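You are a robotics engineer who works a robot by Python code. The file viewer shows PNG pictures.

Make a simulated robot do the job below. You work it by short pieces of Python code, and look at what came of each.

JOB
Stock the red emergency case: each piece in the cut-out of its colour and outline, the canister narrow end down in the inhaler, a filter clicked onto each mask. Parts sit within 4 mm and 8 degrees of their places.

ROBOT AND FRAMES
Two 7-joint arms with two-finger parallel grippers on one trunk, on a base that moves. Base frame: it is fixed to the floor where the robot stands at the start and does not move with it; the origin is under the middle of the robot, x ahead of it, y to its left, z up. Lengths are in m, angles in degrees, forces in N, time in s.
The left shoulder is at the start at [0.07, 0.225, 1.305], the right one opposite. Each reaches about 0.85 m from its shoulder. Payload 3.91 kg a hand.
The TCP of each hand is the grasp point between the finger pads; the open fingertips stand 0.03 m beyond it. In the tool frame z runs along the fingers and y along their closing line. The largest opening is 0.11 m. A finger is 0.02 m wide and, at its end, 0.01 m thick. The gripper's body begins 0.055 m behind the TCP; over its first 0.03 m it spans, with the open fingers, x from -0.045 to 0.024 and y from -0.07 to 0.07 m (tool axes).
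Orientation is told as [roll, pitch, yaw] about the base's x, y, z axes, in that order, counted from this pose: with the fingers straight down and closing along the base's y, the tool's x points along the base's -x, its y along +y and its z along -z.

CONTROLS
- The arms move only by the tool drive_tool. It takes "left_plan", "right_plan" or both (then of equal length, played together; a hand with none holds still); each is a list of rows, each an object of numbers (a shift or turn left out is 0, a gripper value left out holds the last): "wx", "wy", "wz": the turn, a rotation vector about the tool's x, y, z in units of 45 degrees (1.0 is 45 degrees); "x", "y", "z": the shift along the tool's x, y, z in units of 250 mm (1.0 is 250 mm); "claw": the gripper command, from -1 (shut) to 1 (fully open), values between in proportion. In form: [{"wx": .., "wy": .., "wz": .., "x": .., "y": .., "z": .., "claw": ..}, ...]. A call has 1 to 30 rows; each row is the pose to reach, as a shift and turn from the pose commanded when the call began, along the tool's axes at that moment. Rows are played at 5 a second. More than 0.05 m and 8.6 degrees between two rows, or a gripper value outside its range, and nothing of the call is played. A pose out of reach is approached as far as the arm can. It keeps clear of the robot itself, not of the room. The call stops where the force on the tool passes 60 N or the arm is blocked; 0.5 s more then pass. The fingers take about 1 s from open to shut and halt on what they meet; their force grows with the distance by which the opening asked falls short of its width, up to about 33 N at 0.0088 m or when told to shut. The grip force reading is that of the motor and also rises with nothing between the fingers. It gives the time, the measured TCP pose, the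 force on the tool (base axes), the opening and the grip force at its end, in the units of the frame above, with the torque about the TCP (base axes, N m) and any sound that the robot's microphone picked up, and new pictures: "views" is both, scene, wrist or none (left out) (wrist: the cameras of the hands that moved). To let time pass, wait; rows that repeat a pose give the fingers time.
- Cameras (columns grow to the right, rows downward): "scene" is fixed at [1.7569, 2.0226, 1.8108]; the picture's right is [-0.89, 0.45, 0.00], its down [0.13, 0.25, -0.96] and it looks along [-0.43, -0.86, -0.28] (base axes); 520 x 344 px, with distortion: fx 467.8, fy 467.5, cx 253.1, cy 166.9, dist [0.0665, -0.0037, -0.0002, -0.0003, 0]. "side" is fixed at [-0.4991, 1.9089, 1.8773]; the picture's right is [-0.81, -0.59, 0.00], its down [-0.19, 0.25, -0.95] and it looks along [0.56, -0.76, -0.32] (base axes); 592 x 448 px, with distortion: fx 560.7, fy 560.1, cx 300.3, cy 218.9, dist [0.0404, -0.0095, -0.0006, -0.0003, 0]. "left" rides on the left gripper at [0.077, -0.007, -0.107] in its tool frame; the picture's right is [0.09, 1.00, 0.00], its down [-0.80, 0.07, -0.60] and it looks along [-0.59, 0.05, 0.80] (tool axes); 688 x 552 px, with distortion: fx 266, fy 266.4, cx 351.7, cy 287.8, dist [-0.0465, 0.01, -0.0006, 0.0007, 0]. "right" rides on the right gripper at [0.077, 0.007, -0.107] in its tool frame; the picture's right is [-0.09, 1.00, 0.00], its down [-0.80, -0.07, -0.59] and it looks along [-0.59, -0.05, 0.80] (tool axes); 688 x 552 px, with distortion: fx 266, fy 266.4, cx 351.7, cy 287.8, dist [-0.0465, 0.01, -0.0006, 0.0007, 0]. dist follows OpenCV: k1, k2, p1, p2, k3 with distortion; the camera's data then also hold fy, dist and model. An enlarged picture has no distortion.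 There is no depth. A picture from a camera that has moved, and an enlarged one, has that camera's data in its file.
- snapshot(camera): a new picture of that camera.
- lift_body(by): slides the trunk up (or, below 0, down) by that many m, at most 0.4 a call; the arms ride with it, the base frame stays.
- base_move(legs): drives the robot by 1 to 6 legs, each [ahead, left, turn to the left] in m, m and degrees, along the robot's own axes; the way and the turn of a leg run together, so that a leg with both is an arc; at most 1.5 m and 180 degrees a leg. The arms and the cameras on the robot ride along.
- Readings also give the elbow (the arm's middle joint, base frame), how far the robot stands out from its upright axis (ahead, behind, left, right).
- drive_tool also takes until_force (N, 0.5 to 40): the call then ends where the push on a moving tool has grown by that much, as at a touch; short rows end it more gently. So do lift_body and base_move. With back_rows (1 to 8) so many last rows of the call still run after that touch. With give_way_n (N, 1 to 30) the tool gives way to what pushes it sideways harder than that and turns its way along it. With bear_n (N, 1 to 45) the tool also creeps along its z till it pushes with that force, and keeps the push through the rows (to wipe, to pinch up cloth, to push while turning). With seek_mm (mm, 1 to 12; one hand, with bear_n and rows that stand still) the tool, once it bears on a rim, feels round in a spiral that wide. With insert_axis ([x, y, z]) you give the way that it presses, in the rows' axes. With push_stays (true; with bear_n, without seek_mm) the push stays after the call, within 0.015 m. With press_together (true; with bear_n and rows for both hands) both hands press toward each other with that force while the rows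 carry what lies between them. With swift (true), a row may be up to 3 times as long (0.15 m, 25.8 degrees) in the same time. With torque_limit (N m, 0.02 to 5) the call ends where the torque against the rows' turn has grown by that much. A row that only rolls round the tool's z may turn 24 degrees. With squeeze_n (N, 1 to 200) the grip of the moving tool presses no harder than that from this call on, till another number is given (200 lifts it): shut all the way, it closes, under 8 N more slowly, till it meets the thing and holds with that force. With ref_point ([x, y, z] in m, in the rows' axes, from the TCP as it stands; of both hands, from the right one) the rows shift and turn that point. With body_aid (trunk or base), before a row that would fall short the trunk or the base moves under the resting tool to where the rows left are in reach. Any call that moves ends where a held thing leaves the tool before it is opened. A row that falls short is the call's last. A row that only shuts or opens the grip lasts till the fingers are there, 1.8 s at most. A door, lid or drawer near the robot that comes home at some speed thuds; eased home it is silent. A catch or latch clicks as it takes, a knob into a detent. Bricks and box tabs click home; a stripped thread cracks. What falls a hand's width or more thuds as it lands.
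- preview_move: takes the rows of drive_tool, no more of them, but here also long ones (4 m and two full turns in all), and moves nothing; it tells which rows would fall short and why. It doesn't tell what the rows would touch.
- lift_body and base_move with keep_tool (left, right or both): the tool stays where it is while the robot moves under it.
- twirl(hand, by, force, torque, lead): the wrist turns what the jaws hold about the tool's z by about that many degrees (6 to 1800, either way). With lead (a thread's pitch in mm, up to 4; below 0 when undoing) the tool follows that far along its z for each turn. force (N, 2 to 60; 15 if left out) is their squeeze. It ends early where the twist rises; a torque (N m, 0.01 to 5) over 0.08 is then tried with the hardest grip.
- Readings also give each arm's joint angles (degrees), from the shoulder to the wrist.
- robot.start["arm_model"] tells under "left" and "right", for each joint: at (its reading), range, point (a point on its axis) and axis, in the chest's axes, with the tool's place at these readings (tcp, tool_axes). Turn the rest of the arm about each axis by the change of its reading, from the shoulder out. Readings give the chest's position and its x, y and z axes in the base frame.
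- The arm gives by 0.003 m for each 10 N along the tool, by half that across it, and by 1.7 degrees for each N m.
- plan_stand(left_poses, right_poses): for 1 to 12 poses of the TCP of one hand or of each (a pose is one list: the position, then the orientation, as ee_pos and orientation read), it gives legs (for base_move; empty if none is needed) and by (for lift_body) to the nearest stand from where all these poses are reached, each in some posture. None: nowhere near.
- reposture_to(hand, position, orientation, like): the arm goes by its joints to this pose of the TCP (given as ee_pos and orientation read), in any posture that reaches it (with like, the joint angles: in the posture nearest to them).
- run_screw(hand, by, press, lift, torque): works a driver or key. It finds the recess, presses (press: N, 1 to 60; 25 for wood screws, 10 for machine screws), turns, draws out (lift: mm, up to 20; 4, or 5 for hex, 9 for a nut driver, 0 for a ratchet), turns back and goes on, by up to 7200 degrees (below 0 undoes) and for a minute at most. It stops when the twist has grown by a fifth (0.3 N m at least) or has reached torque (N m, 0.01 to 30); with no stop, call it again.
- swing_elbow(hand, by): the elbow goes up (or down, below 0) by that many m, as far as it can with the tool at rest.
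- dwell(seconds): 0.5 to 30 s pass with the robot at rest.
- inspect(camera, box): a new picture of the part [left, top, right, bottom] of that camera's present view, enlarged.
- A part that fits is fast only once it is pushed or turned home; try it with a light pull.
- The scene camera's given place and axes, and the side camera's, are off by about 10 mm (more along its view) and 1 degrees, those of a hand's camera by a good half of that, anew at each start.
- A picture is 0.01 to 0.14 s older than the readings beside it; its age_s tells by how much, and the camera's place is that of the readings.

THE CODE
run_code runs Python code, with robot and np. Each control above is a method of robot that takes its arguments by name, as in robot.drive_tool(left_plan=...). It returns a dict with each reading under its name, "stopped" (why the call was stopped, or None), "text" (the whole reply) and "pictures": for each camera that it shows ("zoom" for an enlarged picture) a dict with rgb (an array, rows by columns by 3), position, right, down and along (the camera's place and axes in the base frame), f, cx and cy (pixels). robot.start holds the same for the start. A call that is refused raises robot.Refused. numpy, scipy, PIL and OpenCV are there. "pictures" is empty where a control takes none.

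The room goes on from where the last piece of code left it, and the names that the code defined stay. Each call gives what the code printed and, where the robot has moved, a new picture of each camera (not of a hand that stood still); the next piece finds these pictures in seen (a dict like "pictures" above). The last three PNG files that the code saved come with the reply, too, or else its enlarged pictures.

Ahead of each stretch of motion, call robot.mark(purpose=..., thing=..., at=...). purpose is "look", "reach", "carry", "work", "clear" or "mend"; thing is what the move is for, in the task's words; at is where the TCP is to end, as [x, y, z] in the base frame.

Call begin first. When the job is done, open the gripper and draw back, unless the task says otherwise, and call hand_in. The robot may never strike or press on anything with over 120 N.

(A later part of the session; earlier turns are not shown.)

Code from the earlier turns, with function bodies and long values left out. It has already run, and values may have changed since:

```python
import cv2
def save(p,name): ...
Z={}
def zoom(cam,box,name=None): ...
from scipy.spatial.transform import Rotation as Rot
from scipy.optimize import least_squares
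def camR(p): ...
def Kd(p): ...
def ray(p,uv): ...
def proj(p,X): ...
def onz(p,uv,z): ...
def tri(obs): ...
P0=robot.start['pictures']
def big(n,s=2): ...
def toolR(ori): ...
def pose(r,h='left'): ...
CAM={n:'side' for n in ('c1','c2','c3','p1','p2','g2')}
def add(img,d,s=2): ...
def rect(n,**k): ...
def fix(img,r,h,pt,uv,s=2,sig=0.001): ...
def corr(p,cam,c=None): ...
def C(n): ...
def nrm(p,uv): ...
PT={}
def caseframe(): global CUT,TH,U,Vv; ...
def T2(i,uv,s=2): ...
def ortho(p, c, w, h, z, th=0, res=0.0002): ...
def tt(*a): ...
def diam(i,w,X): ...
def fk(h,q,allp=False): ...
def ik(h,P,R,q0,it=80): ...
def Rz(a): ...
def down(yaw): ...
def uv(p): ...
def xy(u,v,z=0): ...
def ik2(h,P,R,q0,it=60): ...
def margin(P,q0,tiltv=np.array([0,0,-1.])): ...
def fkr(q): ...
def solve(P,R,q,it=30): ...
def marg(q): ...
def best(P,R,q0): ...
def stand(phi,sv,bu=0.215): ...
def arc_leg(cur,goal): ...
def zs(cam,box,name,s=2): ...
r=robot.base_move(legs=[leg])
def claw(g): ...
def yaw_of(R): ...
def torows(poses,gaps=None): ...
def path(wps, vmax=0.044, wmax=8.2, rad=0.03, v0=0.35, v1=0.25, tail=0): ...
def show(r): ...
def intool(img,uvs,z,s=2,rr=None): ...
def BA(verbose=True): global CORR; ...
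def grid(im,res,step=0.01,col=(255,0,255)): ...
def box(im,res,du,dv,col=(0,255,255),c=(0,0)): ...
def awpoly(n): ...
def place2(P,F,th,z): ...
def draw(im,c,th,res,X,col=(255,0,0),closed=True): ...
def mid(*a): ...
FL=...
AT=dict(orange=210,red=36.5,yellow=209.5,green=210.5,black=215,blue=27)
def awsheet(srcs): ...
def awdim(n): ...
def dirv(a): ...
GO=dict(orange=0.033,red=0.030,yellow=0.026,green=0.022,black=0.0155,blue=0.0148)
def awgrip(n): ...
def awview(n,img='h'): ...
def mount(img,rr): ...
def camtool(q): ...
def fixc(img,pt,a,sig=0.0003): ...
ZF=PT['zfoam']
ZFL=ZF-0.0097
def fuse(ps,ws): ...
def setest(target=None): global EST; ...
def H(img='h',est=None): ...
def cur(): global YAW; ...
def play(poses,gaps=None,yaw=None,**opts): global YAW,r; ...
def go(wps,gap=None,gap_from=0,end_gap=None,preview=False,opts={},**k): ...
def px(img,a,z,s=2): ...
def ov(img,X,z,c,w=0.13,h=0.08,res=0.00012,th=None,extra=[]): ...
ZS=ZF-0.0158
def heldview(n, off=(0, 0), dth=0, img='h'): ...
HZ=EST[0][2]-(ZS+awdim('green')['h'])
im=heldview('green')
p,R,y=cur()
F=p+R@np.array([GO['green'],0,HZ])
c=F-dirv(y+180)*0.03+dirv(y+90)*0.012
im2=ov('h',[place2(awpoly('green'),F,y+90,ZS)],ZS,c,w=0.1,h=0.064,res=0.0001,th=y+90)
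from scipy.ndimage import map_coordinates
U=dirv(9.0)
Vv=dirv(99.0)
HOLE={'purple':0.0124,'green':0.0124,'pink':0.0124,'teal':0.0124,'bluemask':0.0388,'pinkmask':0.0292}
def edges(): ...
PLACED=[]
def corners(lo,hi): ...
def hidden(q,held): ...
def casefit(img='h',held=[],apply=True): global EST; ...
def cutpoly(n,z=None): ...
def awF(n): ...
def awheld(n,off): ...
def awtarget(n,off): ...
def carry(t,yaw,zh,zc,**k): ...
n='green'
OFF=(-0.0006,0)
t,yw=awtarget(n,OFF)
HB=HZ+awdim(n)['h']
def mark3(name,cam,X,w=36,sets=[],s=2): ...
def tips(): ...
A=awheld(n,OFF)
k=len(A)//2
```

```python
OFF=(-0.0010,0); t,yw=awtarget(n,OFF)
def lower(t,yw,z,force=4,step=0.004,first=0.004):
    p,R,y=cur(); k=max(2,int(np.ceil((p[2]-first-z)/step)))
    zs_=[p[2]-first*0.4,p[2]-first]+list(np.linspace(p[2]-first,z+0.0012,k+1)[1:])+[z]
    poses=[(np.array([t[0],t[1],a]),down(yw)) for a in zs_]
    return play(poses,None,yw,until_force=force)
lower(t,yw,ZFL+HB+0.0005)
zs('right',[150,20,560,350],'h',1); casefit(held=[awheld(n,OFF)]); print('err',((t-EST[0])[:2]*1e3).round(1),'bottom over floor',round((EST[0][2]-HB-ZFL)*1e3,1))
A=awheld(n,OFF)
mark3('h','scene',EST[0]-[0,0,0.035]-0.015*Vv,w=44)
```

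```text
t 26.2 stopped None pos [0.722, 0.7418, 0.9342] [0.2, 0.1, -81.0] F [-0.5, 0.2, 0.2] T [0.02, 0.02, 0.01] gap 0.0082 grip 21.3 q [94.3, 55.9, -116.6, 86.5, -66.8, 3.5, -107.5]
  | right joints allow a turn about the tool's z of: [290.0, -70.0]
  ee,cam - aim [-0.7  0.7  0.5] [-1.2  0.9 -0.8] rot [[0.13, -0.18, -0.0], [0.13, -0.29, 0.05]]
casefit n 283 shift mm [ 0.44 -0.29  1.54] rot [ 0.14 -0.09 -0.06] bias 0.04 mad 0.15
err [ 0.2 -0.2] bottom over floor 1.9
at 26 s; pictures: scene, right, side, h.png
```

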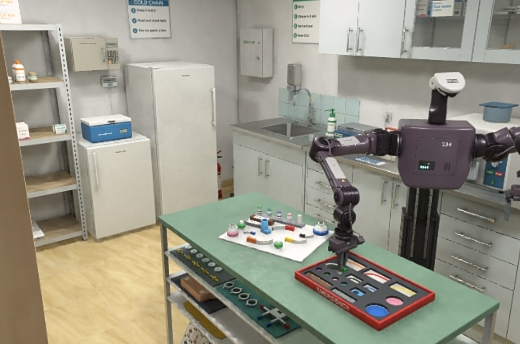

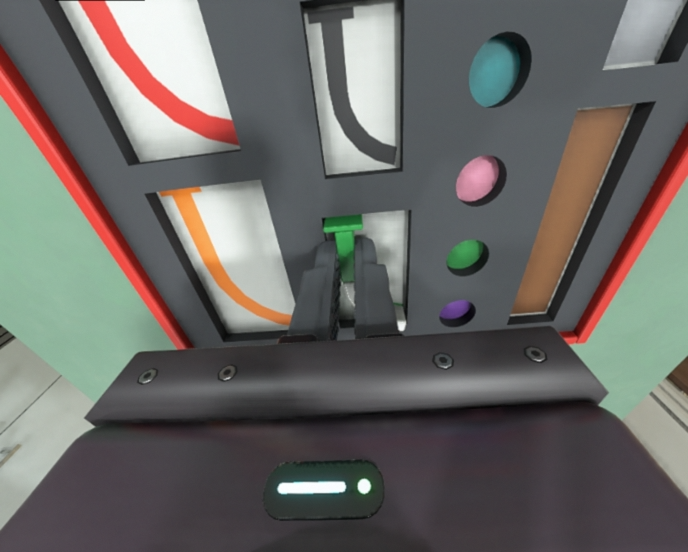

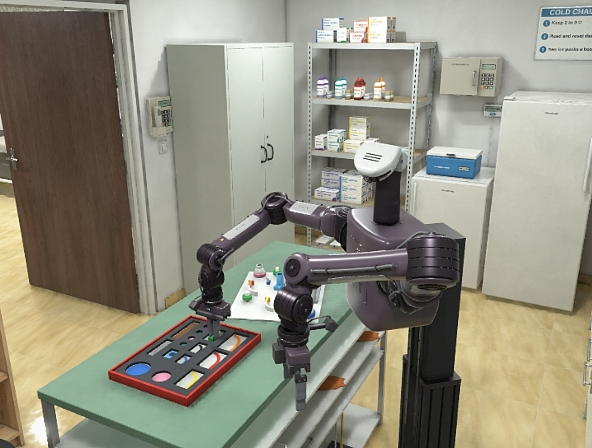

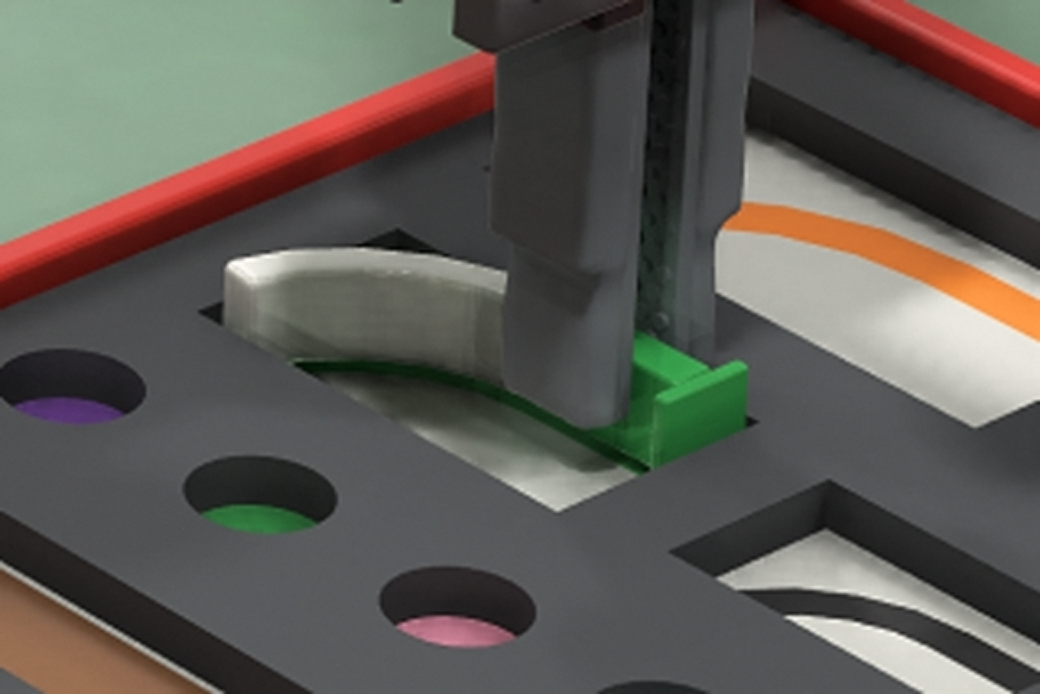

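```python
ZOFF=np.array([0,0,0.0015])   # map height minus the readings' height
def setest(target=None):
    global EST
    q=robot.snapshot(camera='right')['pictures']['right']; Z['full']=q
    ps=[pose(r,'right'),camtool(q)]; ps=[(a+ZOFF,b) for a,b in ps]; ws=[1,1.5]
    if target is not None: ps.append(target); ws.append(1.5)
    EST=fuse(ps,ws)
    if target is not None: print('  ee,cam - aim',((ps[0][0]-target[0])*1e3).round(1),((ps[1][0]-target[0])*1e3).round(1),'rot',[np.degrees(Rot.from_matrix(a[1]@target[1].T).as_rotvec()).round(2).tolist() for a in ps[:2]])
def release(thing,gap,up,sink=0.0):
    p,R,y=cur(); p=p-[0,0,sink]; e=p+[0,0,up]
    robot.mark(purpose='clear',thing=thing,at=[float(a) for a in e])
    poses=([(p,R)] if sink>0 else [])+[(p,R),(p,R)]+[(p+np.array([0,0,up*a]),R) for a in(0.12,0.4,0.75,1)]
    gaps=([None] if sink>0 else [])+[gap]*6
    return play(poses,gaps,y,squeeze_n=200)
def reach(thing,g,yaw,zh,zg,gap,zc=0.985,**k):
    robot.mark(purpose='reach',thing=thing,at=[float(g[0]),float(g[1]),float(zg)])
    p,R,y=cur(); d=np.array([g[0],g[1],0])-[p[0],p[1],0]; a=p+0.2*d
    return go([(a[0],a[1],max(zc,zh),y+0.2*(yaw-y)),(g[0]-0.08*d[0],g[1]-0.08*d[1],max(zc,zh),yaw-0.06*(yaw-y)),(g[0],g[1],zh,yaw)],gap=gap,opts=dict(squeeze_n=200),**k)
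def filled(n,h): PLACED.append(np.vstack([cutpoly(n),cutpoly(n,ZFL+h)]))
release('green airway',0.02,0.035,sink=0.0013); filled('green',0.018)
mark3('s','scene',CUT['green']['c'],w=50)
n='yellow'; g=awgrip(n)
reach('yellow airway',g,AT[n]-450,0.955,ZS+0.0407,0.022)
zs('right',[250,130,470,350],'h',1); save(awview(n),'o1.png')
```

```text
t 28.3 stopped None pos [0.7216, 0.7425, 0.9651] [0.0, 0.0, -81.0] F [0.5, 0.0, 0.5] T [-0.02, 0.01, 0.03] gap 0.0199 grip 0.1 q [97.7, 57.1, -115.1, 88.1, -71.4, 4.7, -107.5]
  | right joints allow a turn about the tool's z of: [280.0, -70.0]
  ee,cam - aim [-0.9  1.2 -2.2] [ 1.2 -1.  -2.4] rot [[-0.22, 0.24, 0.04], [-0.26, 0.27, -0.01]]
t 33.1 stopped None pos [0.7554, 0.4293, 0.9551] [0.3, 0.2, 119.6] F [0.1, -0.5, 0.8] T [0.0, -0.04, 0.0] gap 0.0219 grip 0.1 q [84.7, 104.8, -101.8, 96.1, -73.1, -0.6, 12.1]
  | right joints allow a turn about the tool's z of: [160.0, -180.0]
  ee,cam - aim [-0.1  1.2  1.6] [ 0.4 -0.6  2.2] rot [[-0.32, 0.16, 0.1], [-0.3, 0.26, 0.13]]
at 33 s; pictures: scene, right, side, s.png, h.png, o1.png
```

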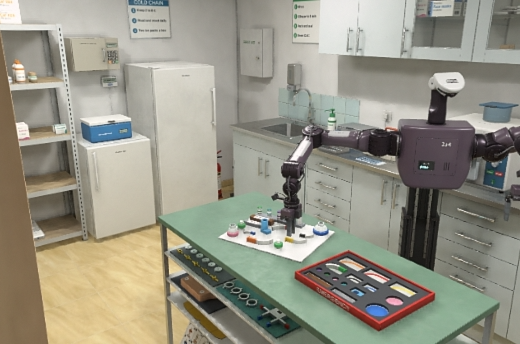

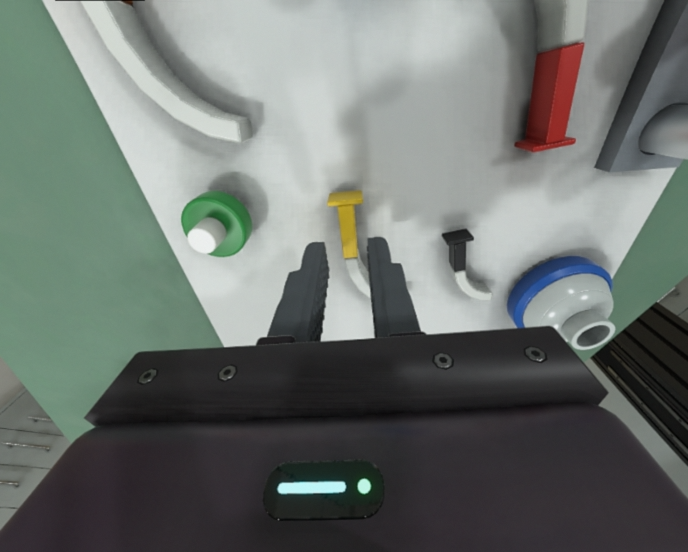

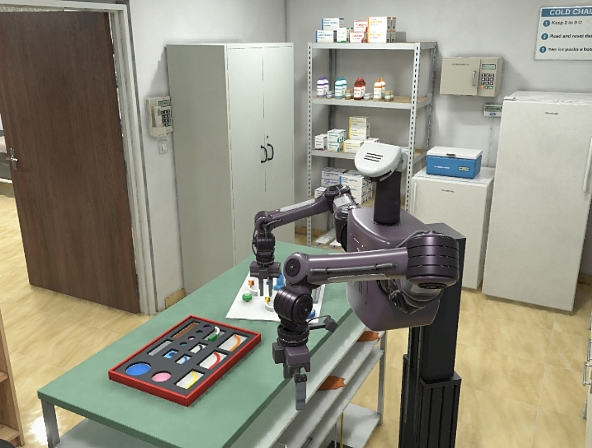

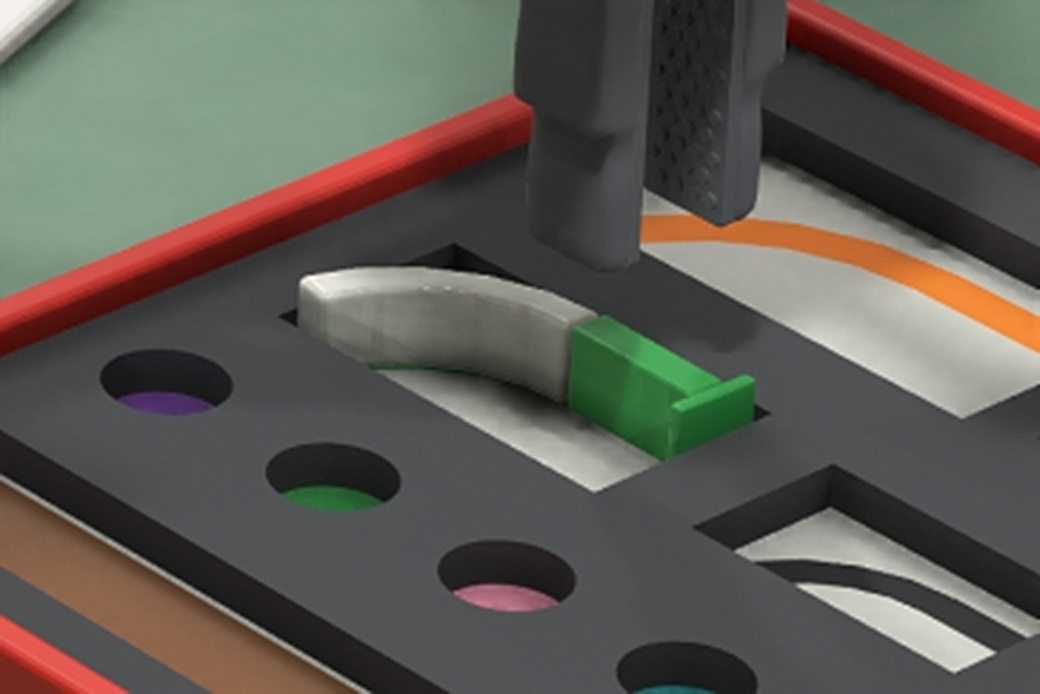

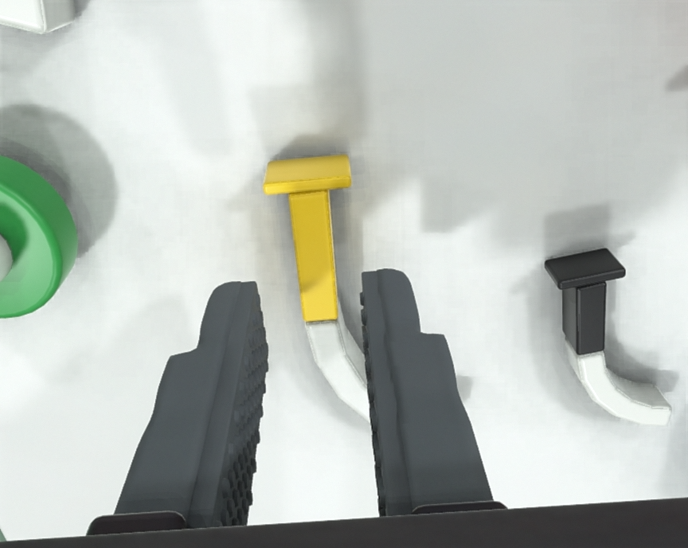

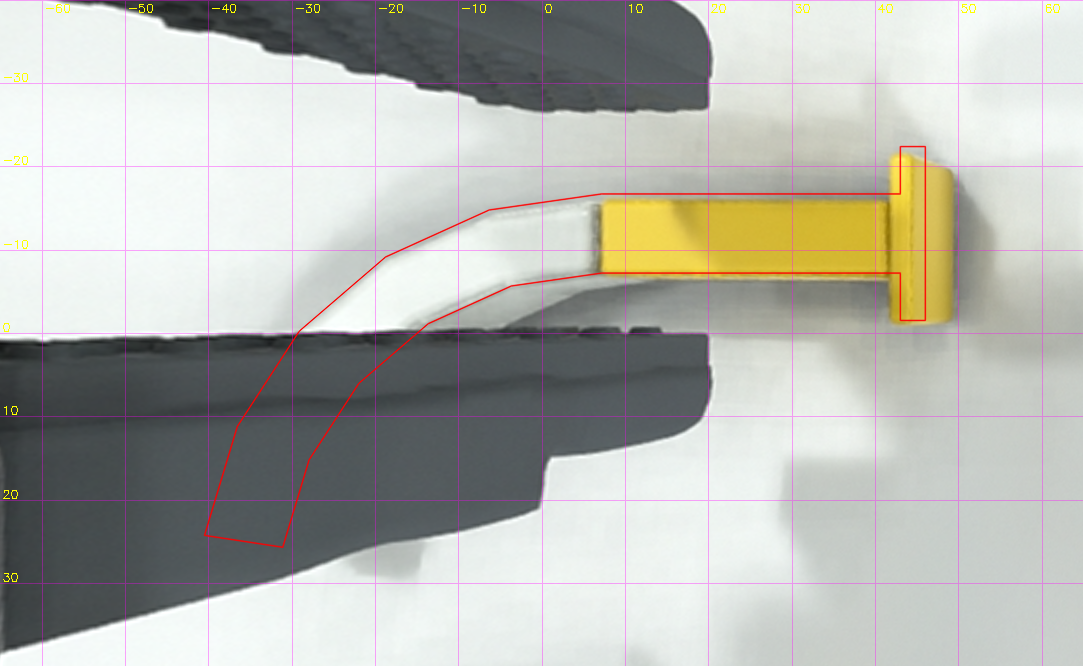

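```python
def grasp(g,yaw,z,gap,sq=15):
    p,R,y=cur(); h=p[2]-z
    fr=[0.12,0.36,0.64,0.86,1.0] if h<0.04 else [0.07,0.22,0.42,0.62,0.8,0.93,1.0]
    poses=[]
    for f in fr:
        a=min(1,f/0.6); poses.append((np.array([p[0]+a*(g[0]-p[0]),p[1]+a*(g[1]-p[1]),p[2]-f*h]),down(y+a*(yaw-y))))
    poses+=[poses[-1]]*2
    return play(poses,[gap]*(len(poses)-1)+[0],yaw,squeeze_n=sq)
def heldcheck(n,off=(0,0)):
    zs('right',[270,170,450,350],'h',1)
    p,R,y=cur(); sgn=1 if n in('green','yellow','orange','black') else -1; th=y+90*sgn
    F=p+R@np.array([sgn*GO[n]+off[0],off[1],HZ]); c=F-dirv(th+90)*0.03+dirv(th)*0.012
    return ov('h',[place2(awpoly(n),F,th,F[2])],F[2],c,w=0.12,h=0.07,res=0.0001,th=th)
FL[n]=FL[n]-0.001*dirv(AT[n]+90)+0.0006*dirv(AT[n])
g=awgrip(n); grasp(g,AT[n]-450,ZS+0.041,0.022)
HZ=EST[0][2]-(ZS+awdim(n)['h']); print(HZ); save(heldcheck(n),'o1.png')
```

```text
t 36.2 stopped None pos [0.7532, 0.4303, 0.9258] [0.2, 0.0, 119.5] F [-0.7, 0.0, -0.5] T [0.02, -0.01, 0.03] gap 0.0087 grip 15.6 q [82.2, 103.0, -105.7, 94.8, -66.7, -0.2, 12.6]
  | right_mean force: [0.06, 0.0, -0.05] / right joints allow a turn about the tool's z of: [160.0, -180.0]
  ee,cam - aim [-1.3  1.6 -0.6] [ 0.1 -0.9 -1. ] rot [[-0.1, 0.17, -0.0], [-0.11, 0.14, 0.16]]
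0.021322123002811444
at 36 s; pictures: scene, right, side, h.png, o1.png
```

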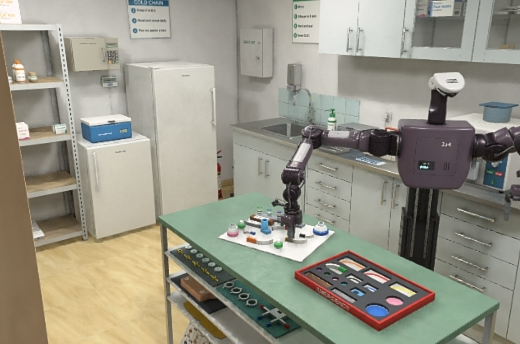

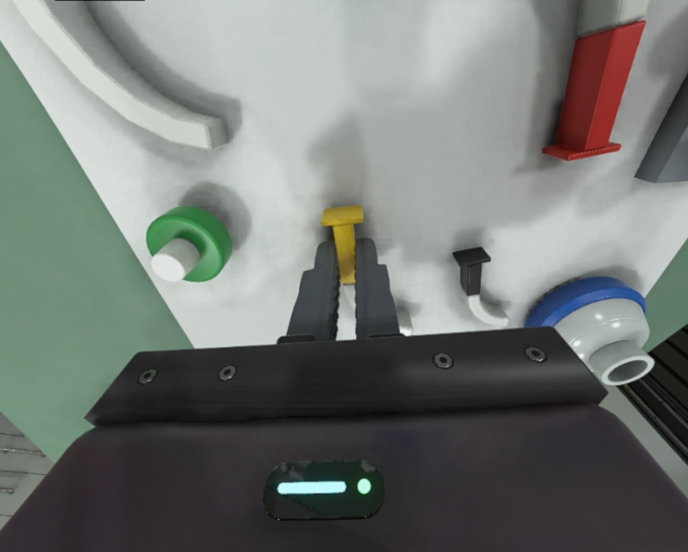

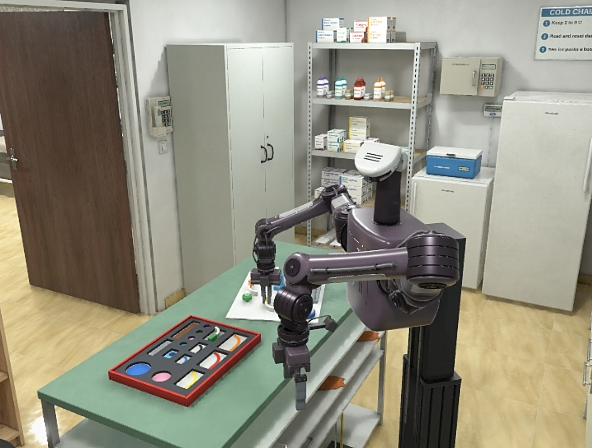

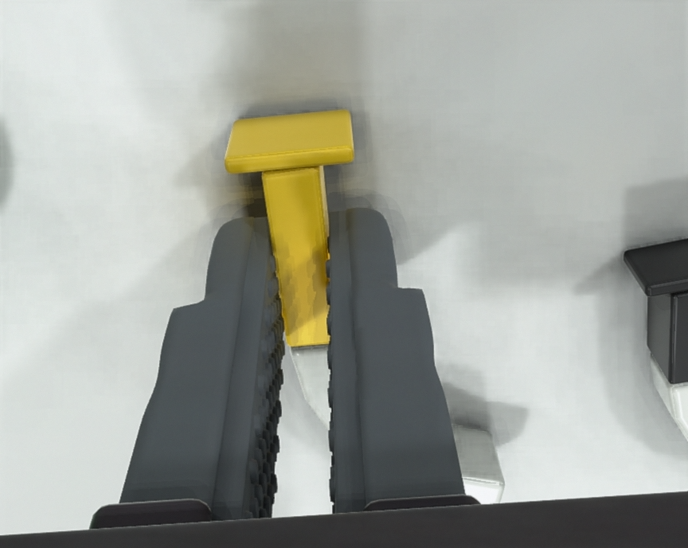

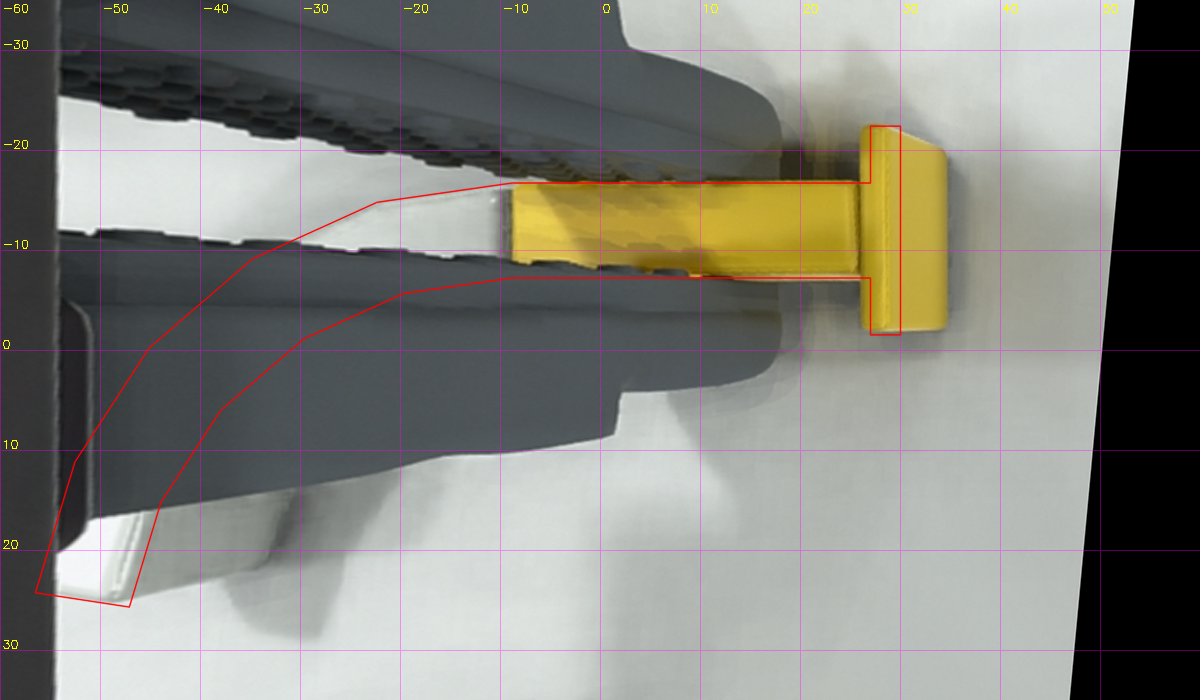

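```python
_cf=casefit
def casefit(img='h',held=[],apply=True):
    import io,contextlib
    b=io.StringIO()
    with contextlib.redirect_stdout(b): _cf(img,held,apply)
    s=b.getvalue(); print(s.strip()); w=s.split()
    return int(w[2])>70 and float(w[-1])<0.35
def put_airway(n,off,zc=0.985):
    global HB
    t,yw=awtarget(n,off); HB=HZ+awdim(n)['h']; ze=max(ZFL+HB,ZF+0.0307)
    robot.mark(purpose='carry',thing=n+' airway',at=[float(t[0]),float(t[1]),float(ze)])
    carry(t,yw,ZF+0.006+HB,zc,v0=0.3,v1=0.22)
    assert r['right_finger_gap']>0.005
    zs('right',[150,20,560,350],'h',1); ok=casefit(held=[awheld(n,off)]); e=(t-EST[0])[:2]; print('err',(e*1e3).round(1))
    save(heldcheck(n,off),'o1.png')
    assert ok and np.linalg.norm(e)<0.004
    lower(t,yw,ze-0.0003)
    zs('right',[150,20,560,350],'h',1); casefit(held=[awheld(n,off)]); print('err',((t-EST[0])[:2]*1e3).round(1),'bottom over floor',round((EST[0][2]-HB-ZFL)*1e3,1),'tips over foam',round((EST[0][2]-0.03-ZF)*1e3,1))
    mark3('h','scene',CUT[n]['c'],w=54)
put_airway('yellow',(-0.001,0))
```

```text
t 41.6 stopped None pos [0.6003, 0.9663, 0.9464] [0.2, 0.0, -81.3] F [0.0, 0.7, -0.2] T [0.0, -0.01, -0.01] gap 0.0087 grip 15.5 q [93.4, 12.9, -118.2, 59.8, -67.1, 16.0, -88.7]
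  | right joints allow a turn about the tool's z of: [270.0, -100.0]
  ee,cam - aim [-1.   1.1 -1.2] [-0.4  1.5 -0.2] rot [[0.03, -0.2, -0.3], [0.15, -0.16, -0.3]]
casefit n 84 shift mm [-0.39  0.34  2.49] rot [0.01 0.01 0.43] bias -0.36 mad 0.09
err [ 0.8 -1.2]
t 43.6 stopped stopped in row 7 (right hand): the force on the tool changed by as much as was asked; the commanded pose now lies on the row's line, as far along as the tool got pos [0.6, 0.9666, 0.9336] [0.1, 0.0, -81.3] F [-0.3, 0.2, -0.4] T [-0.05, 0.02, 0.01] gap 0.0087 grip 15.8 q [91.9, 12.6, -118.7, 58.8, -65.9, 15.6, -88.9]
  | right joints allow a turn about the tool's z of: [270.0, -100.0] / stopped in row 7 (right hand): the force on the tool changed by as much as was asked; the commanded pose now lies on the row's line, as far along as the tool got
casefit n 72 shift mm [0.58 0.47 1.57] rot [0.   0.01 0.51] bias -0.35 mad 0.09
err [-0.  -0.2] bottom over floor 3.4 tips over foam 4.1
at 44 s; pictures: scene, right, side, o1.png, h.png
```

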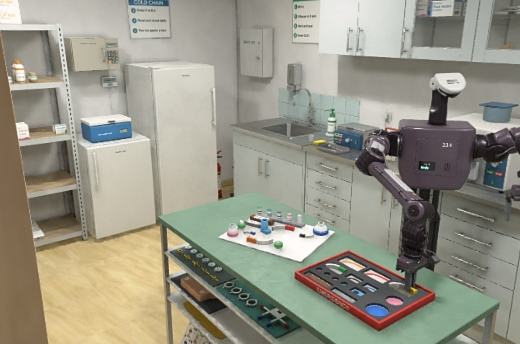

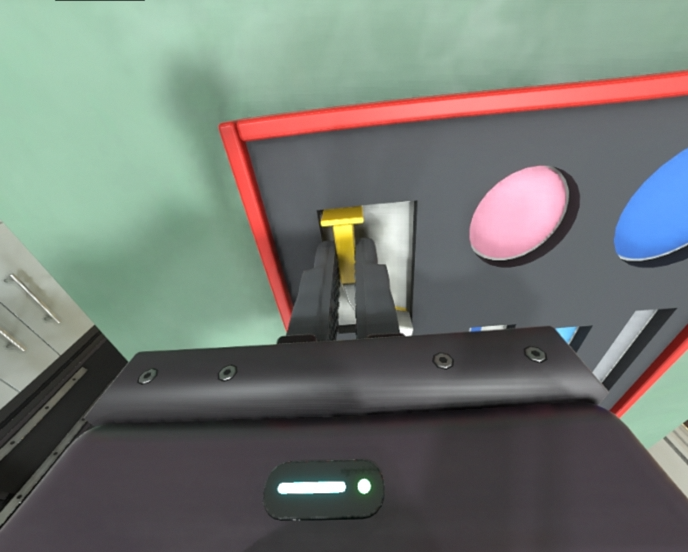

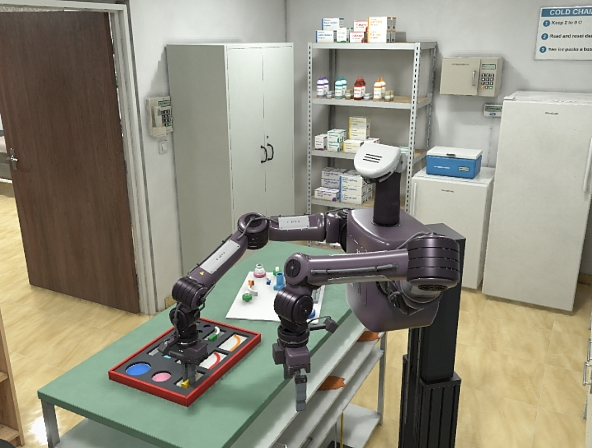

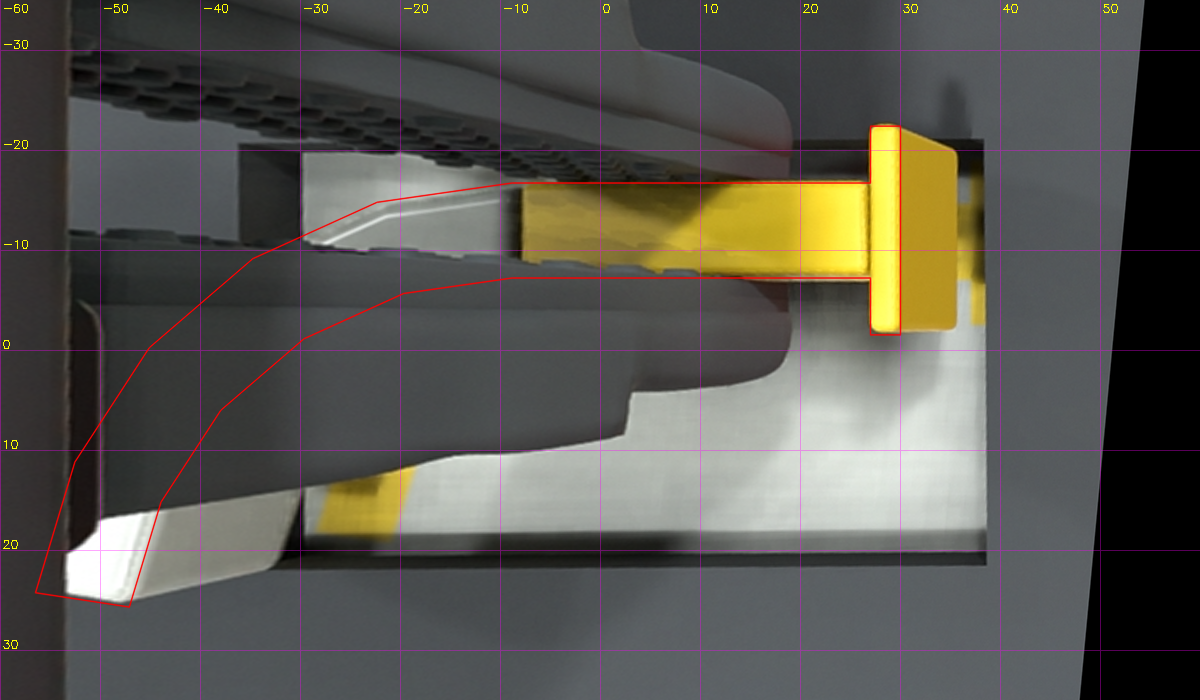

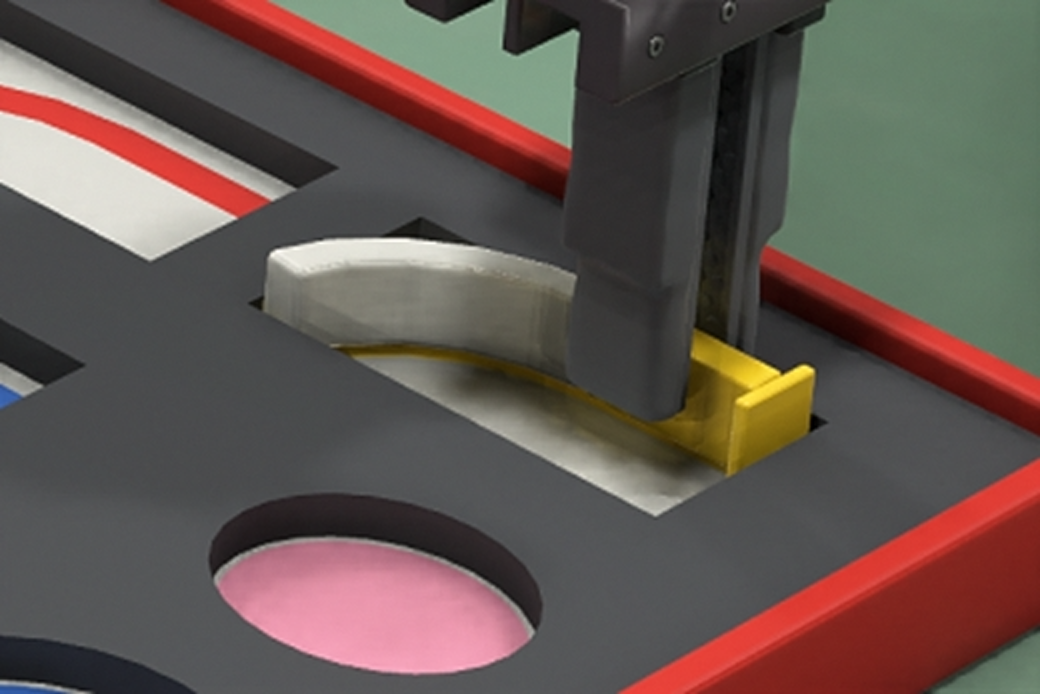

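```python
save(heldcheck('yellow',(-0.001,0)),'o2.png')
release('yellow airway',0.02,0.035,sink=0.0015); filled('yellow',0.02)
mark3('s','scene',CUT['yellow']['c'],w=50)
n='black'; g=awgrip(n)
reach('black airway',g,AT[n]-450,0.952,ZS+0.039,0.021)
zoom('right',[250,130,470,350]); Z['h']=robot.inspect(camera='right',box=[250,130,470,350])['pictures']['zoom']; save(awview(n),'o1.png')
```

```text
t 46.4 stopped None pos [0.6028, 0.9652, 0.9659] [0.2, -0.1, -81.3] F [-0.5, 0.5, 0.2] T [0.0, 0.01, 0.03] gap 0.0197 grip 0.1 q [95.4, 14.1, -117.3, 61.7, -68.9, 16.4, -88.6]
  | right joints allow a turn about the tool's z of: [270.0, -100.0]
  ee,cam - aim [ 1.5 -0.2 -2.9] [ 0.6 -0.5 -2.6] rot [[-0.15, -0.08, -0.49], [-0.06, -0.03, -0.51]]
t 51.9 stopped None pos [0.6793, 0.4113, 0.9496] [0.1, -0.2, 125.1] F [0.3, 0.1, -0.5] T [0.0, 0.0, 0.02] gap 0.0207 grip 0.2 q [76.7, 116.7, -100.3, 113.1, -67.2, -2.8, 10.8]
  | right joints allow a turn about the tool's z of: [160.0, -190.0]
  ee,cam - aim [-1.7 -0.2 -0.9] [-0.4 -0.6  0.7] rot [[0.11, 0.2, 0.1], [0.18, 0.23, 0.1]]
at 52 s; pictures: scene, right, side, o2.png, s.png, o1.png
```

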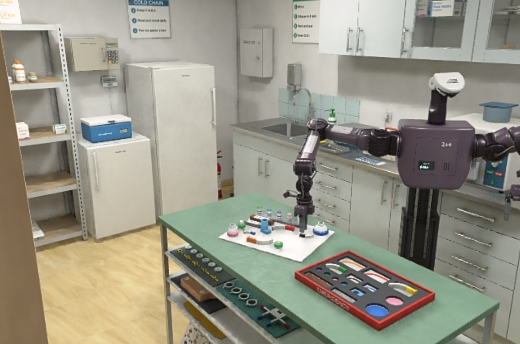

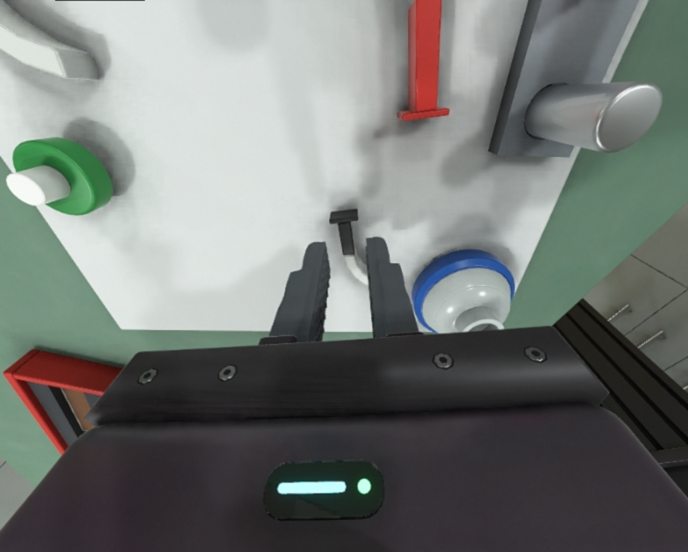

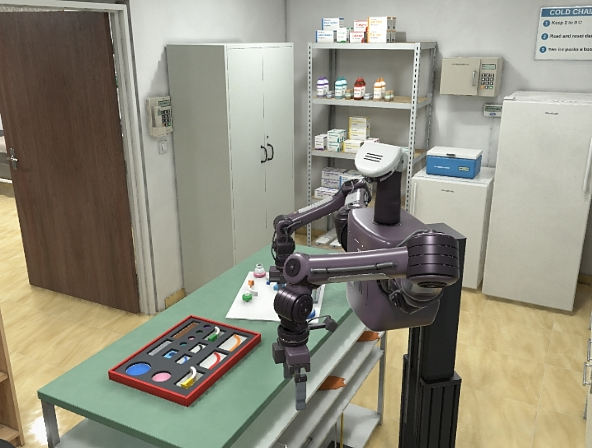

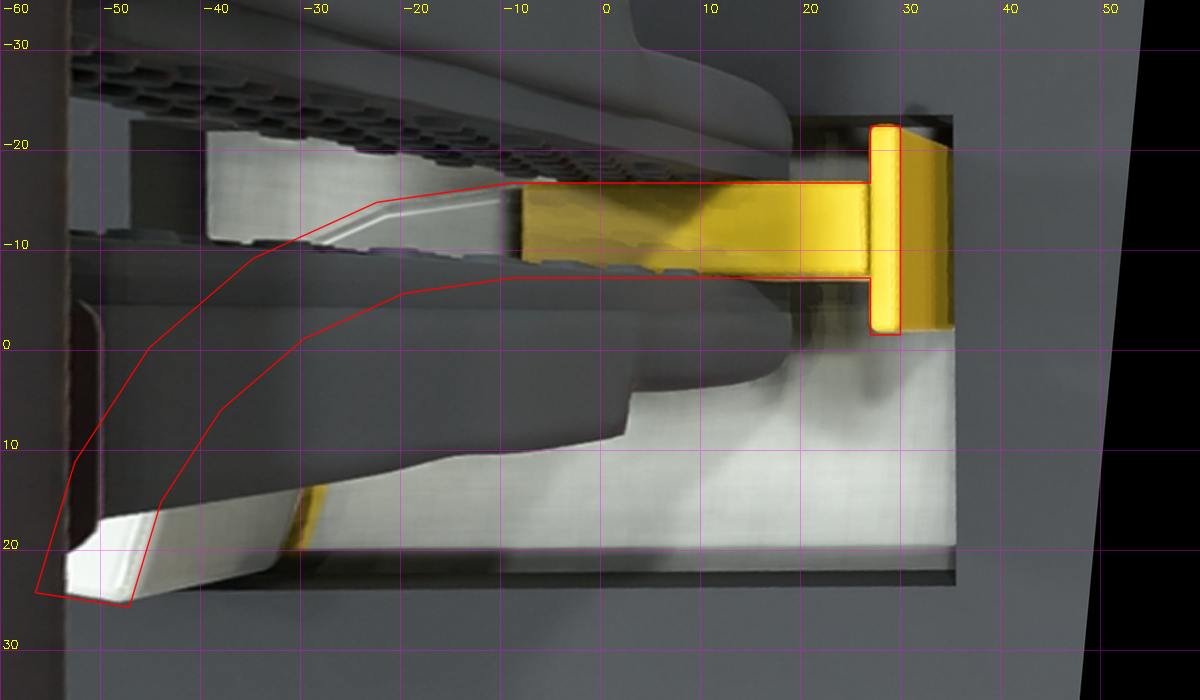

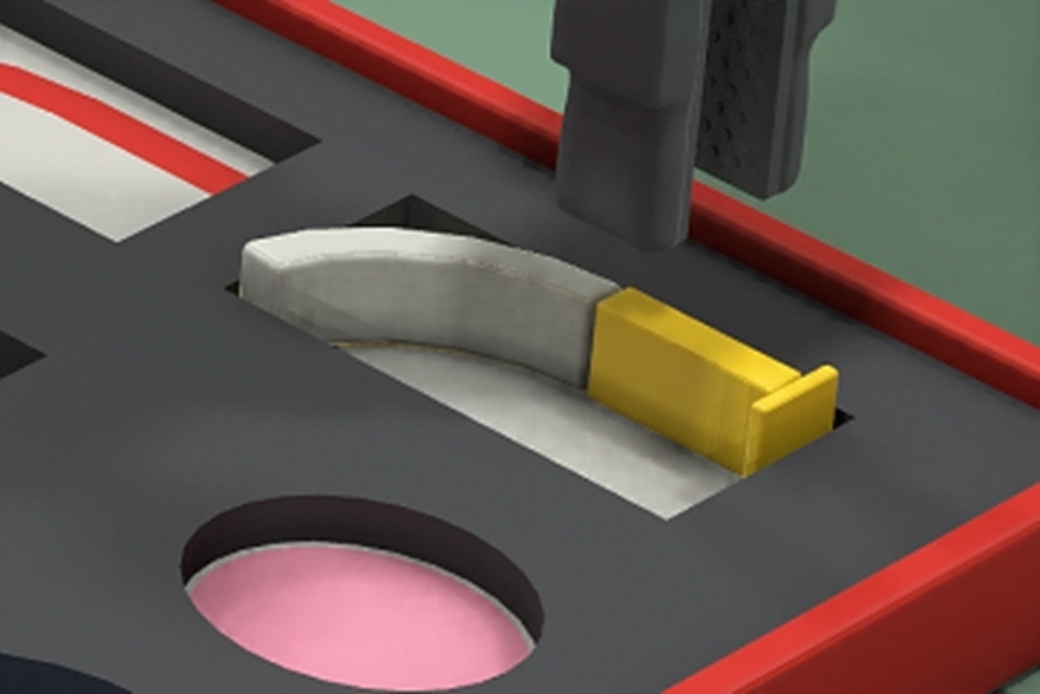

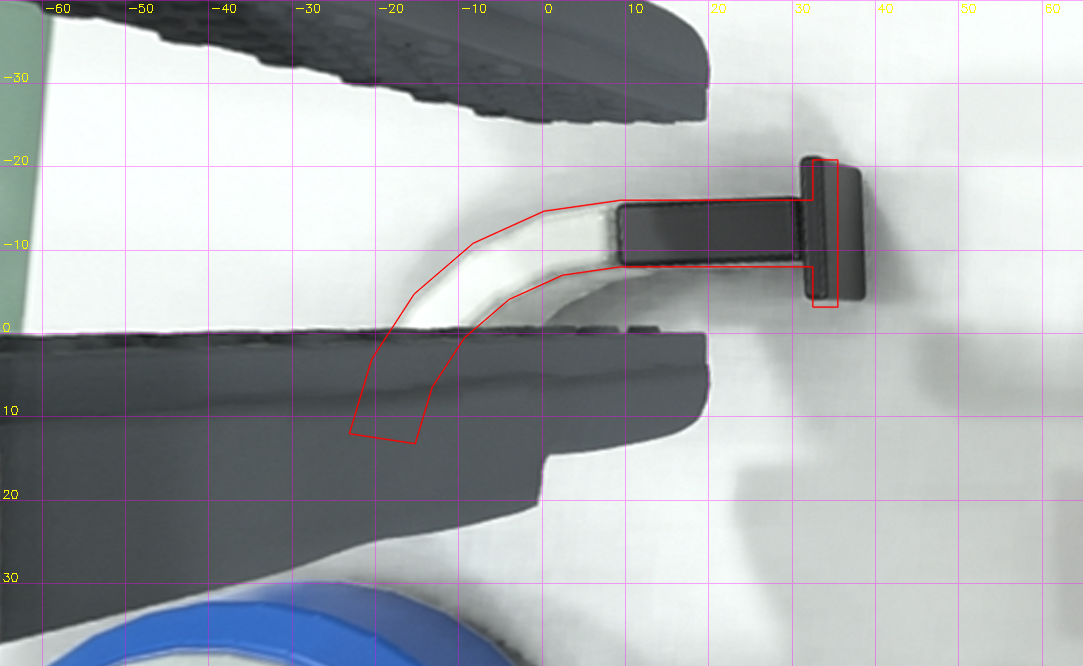

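```python
def adj(n,dv,du,dth=0):
    FL[n]=FL[n]+dv*1e-3*dirv(AT[n]+90)+du*1e-3*dirv(AT[n]); AT[n]+=dth
def quiet(cam,box,name='h'):
    Z[name]=robot.inspect(camera=cam,box=box)['pictures']['zoom']; CAM[name]=cam
adj(n,-1.4,-0.6,2)
g=awgrip(n); grasp(g,AT[n]-450,ZS+0.0392,0.021)
HZ=EST[0][2]-(ZS+awdim(n)['h']); print(HZ); save(heldcheck(n),'o1.png')
```

```text
t 54.3 stopped None pos [0.6797, 0.4121, 0.9232] [0.2, -0.2, 126.7] F [-0.9, -0.6, -0.6] T [0.01, 0.01, 0.01] gap 0.0075 grip 26.4 q [75.1, 114.0, -104.4, 110.9, -61.6, -3.7, 9.0]
  | right_mean force: [0.09, 0.11, 0.11] / right joints allow a turn about the tool's z of: [170.0, -180.0]
  ee,cam - aim [-0.6 -0.6 -1.4] [-0.5 -1.9 -0.5] rot [[0.04, 0.28, -0.3], [0.2, 0.34, -0.23]]
0.02357052962094952
at 54 s; pictures: scene, right, side, h.png, o1.png
```

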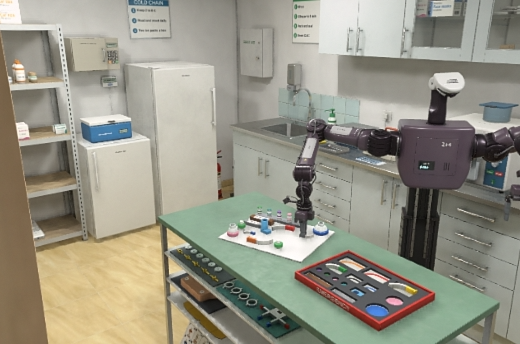

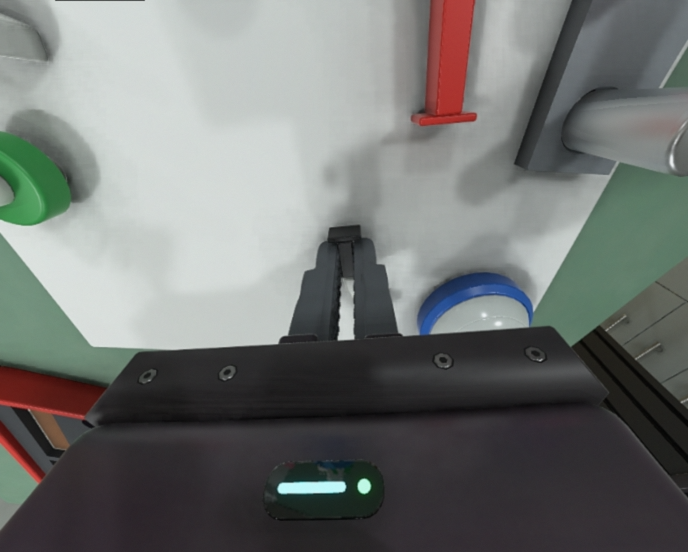

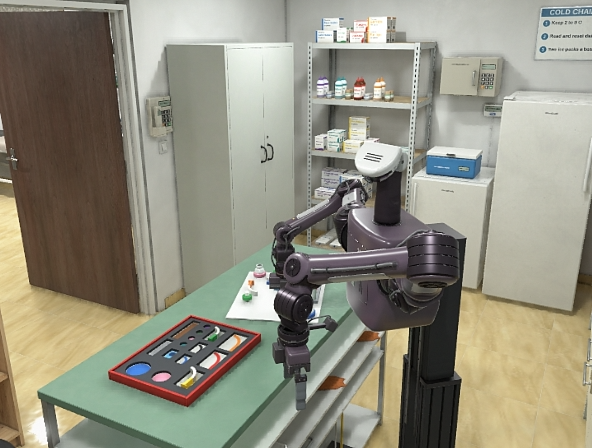

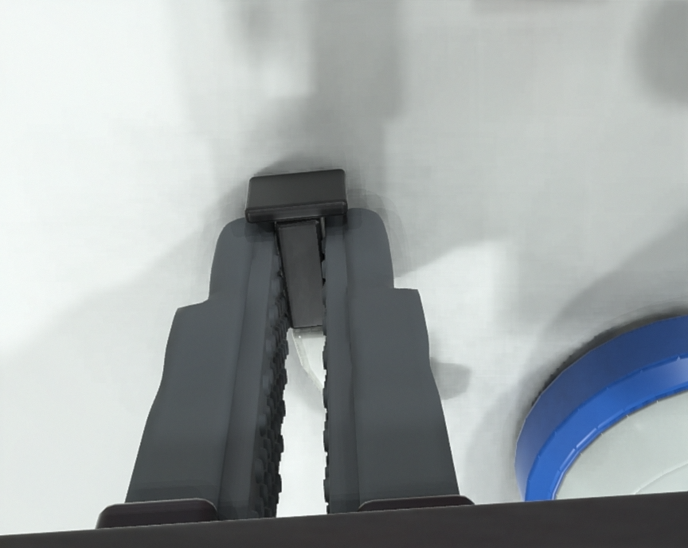

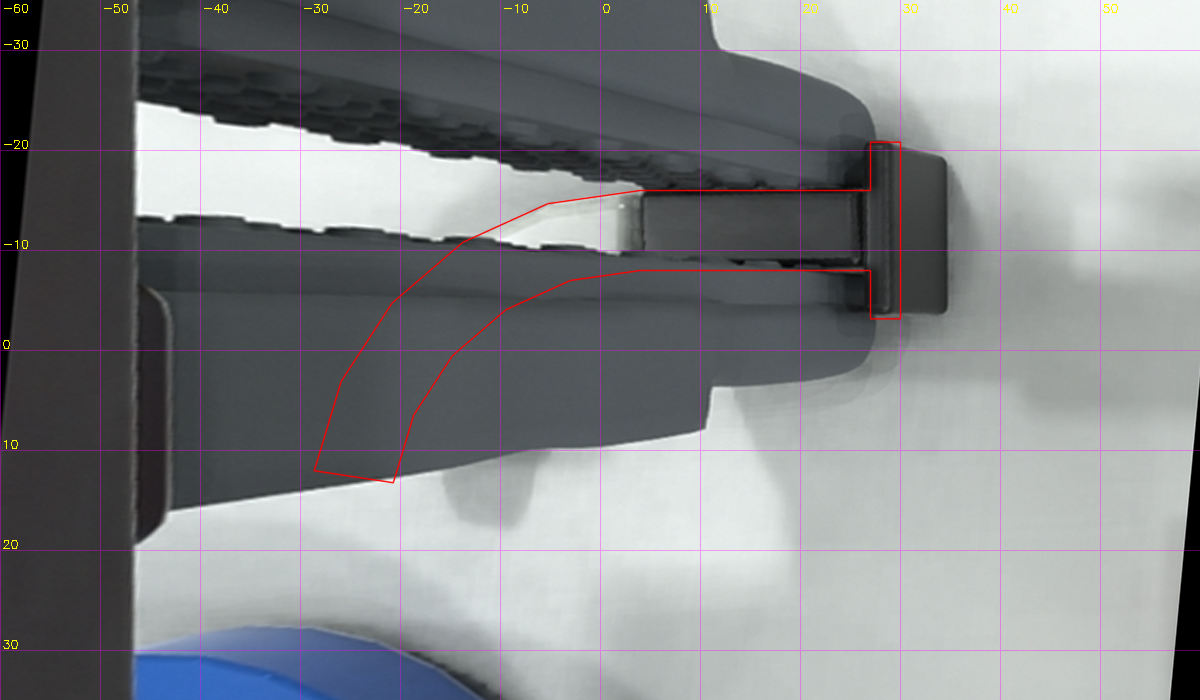

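```python
def put_airway(n,off,zc=0.985):
    global HB
    t,yw=awtarget(n,off); HB=HZ+awdim(n)['h']; ze=max(ZFL+HB,ZF+0.0302)
    robot.mark(purpose='carry',thing=n+' airway',at=[float(t[0]),float(t[1]),float(ze)])
    carry(t,yw,ZF+0.006+HB,zc,v0=0.3,v1=0.22)
    assert r['right_finger_gap']>0.005
    quiet('right',[110,10,600,350]); ok=casefit(held=[awheld(n,off)]); e=(t-EST[0])[:2]; print('err',(e*1e3).round(1))
    save(heldcheck(n,off),'o1.png')
    assert ok and np.linalg.norm(e)<0.004
    lower(t,yw,ze+0.0004)
    quiet('right',[110,10,600,350]); casefit(held=[awheld(n,off)]); print('err',((t-EST[0])[:2]*1e3).round(1),'bottom over floor',round((EST[0][2]-HB-ZFL)*1e3,1),'tips over foam',round((EST[0][2]-0.03-ZF)*1e3,1))
    mark3('h','scene',CUT[n]['c'],w=54)
put_airway('black',(-0.0007,-0.0001))
```

```text
t 60.1 stopped None pos [0.7117, 0.8273, 0.9425] [0.1, -0.3, -80.9] F [0.1, -0.2, -0.6] T [0.01, 0.04, 0.02] gap 0.0074 grip 25.8 q [94.2, 39.9, -116.8, 73.5, -67.6, 9.5, -103.5]
  | right joints allow a turn about the tool's z of: [280.0, -80.0]
  ee,cam - aim [-1.1 -0.2 -3.3] [-0.1 -0.8 -2. ] rot [[-0.28, -0.15, 0.1], [-0.28, -0.18, -0.18]]
casefit n 358 shift mm [ 1.84 -0.05 -0.47] rot [-0.04  0.05 -0.12] bias 0.11 mad 0.18
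err [-1.5  0.4]
t 61.4 stopped None pos [0.7112, 0.8271, 0.9329] [0.1, -0.3, -81.0] F [1.6, -1.0, 3.5] T [0.02, 0.0, 0.03] gap 0.0071 grip 25.9 q [92.9, 39.4, -116.9, 72.9, -66.6, 9.0, -103.4]
  | right joints allow a turn about the tool's z of: [280.0, -80.0]
  ee,cam - aim [-1.6 -0.4  1.1] [-1.5 -1.   1.4] rot [[-0.28, -0.15, 0.0], [-0.27, -0.19, -0.14]]
casefit n 327 shift mm [1.14 0.2  0.95] rot [-0.04  0.03 -0.14] bias 0.11 mad 0.19
err [-0.2  0.3] bottom over floor 3.4 tips over foam 2.4
at 61 s; pictures: scene, right, side, o1.png, h.png
```

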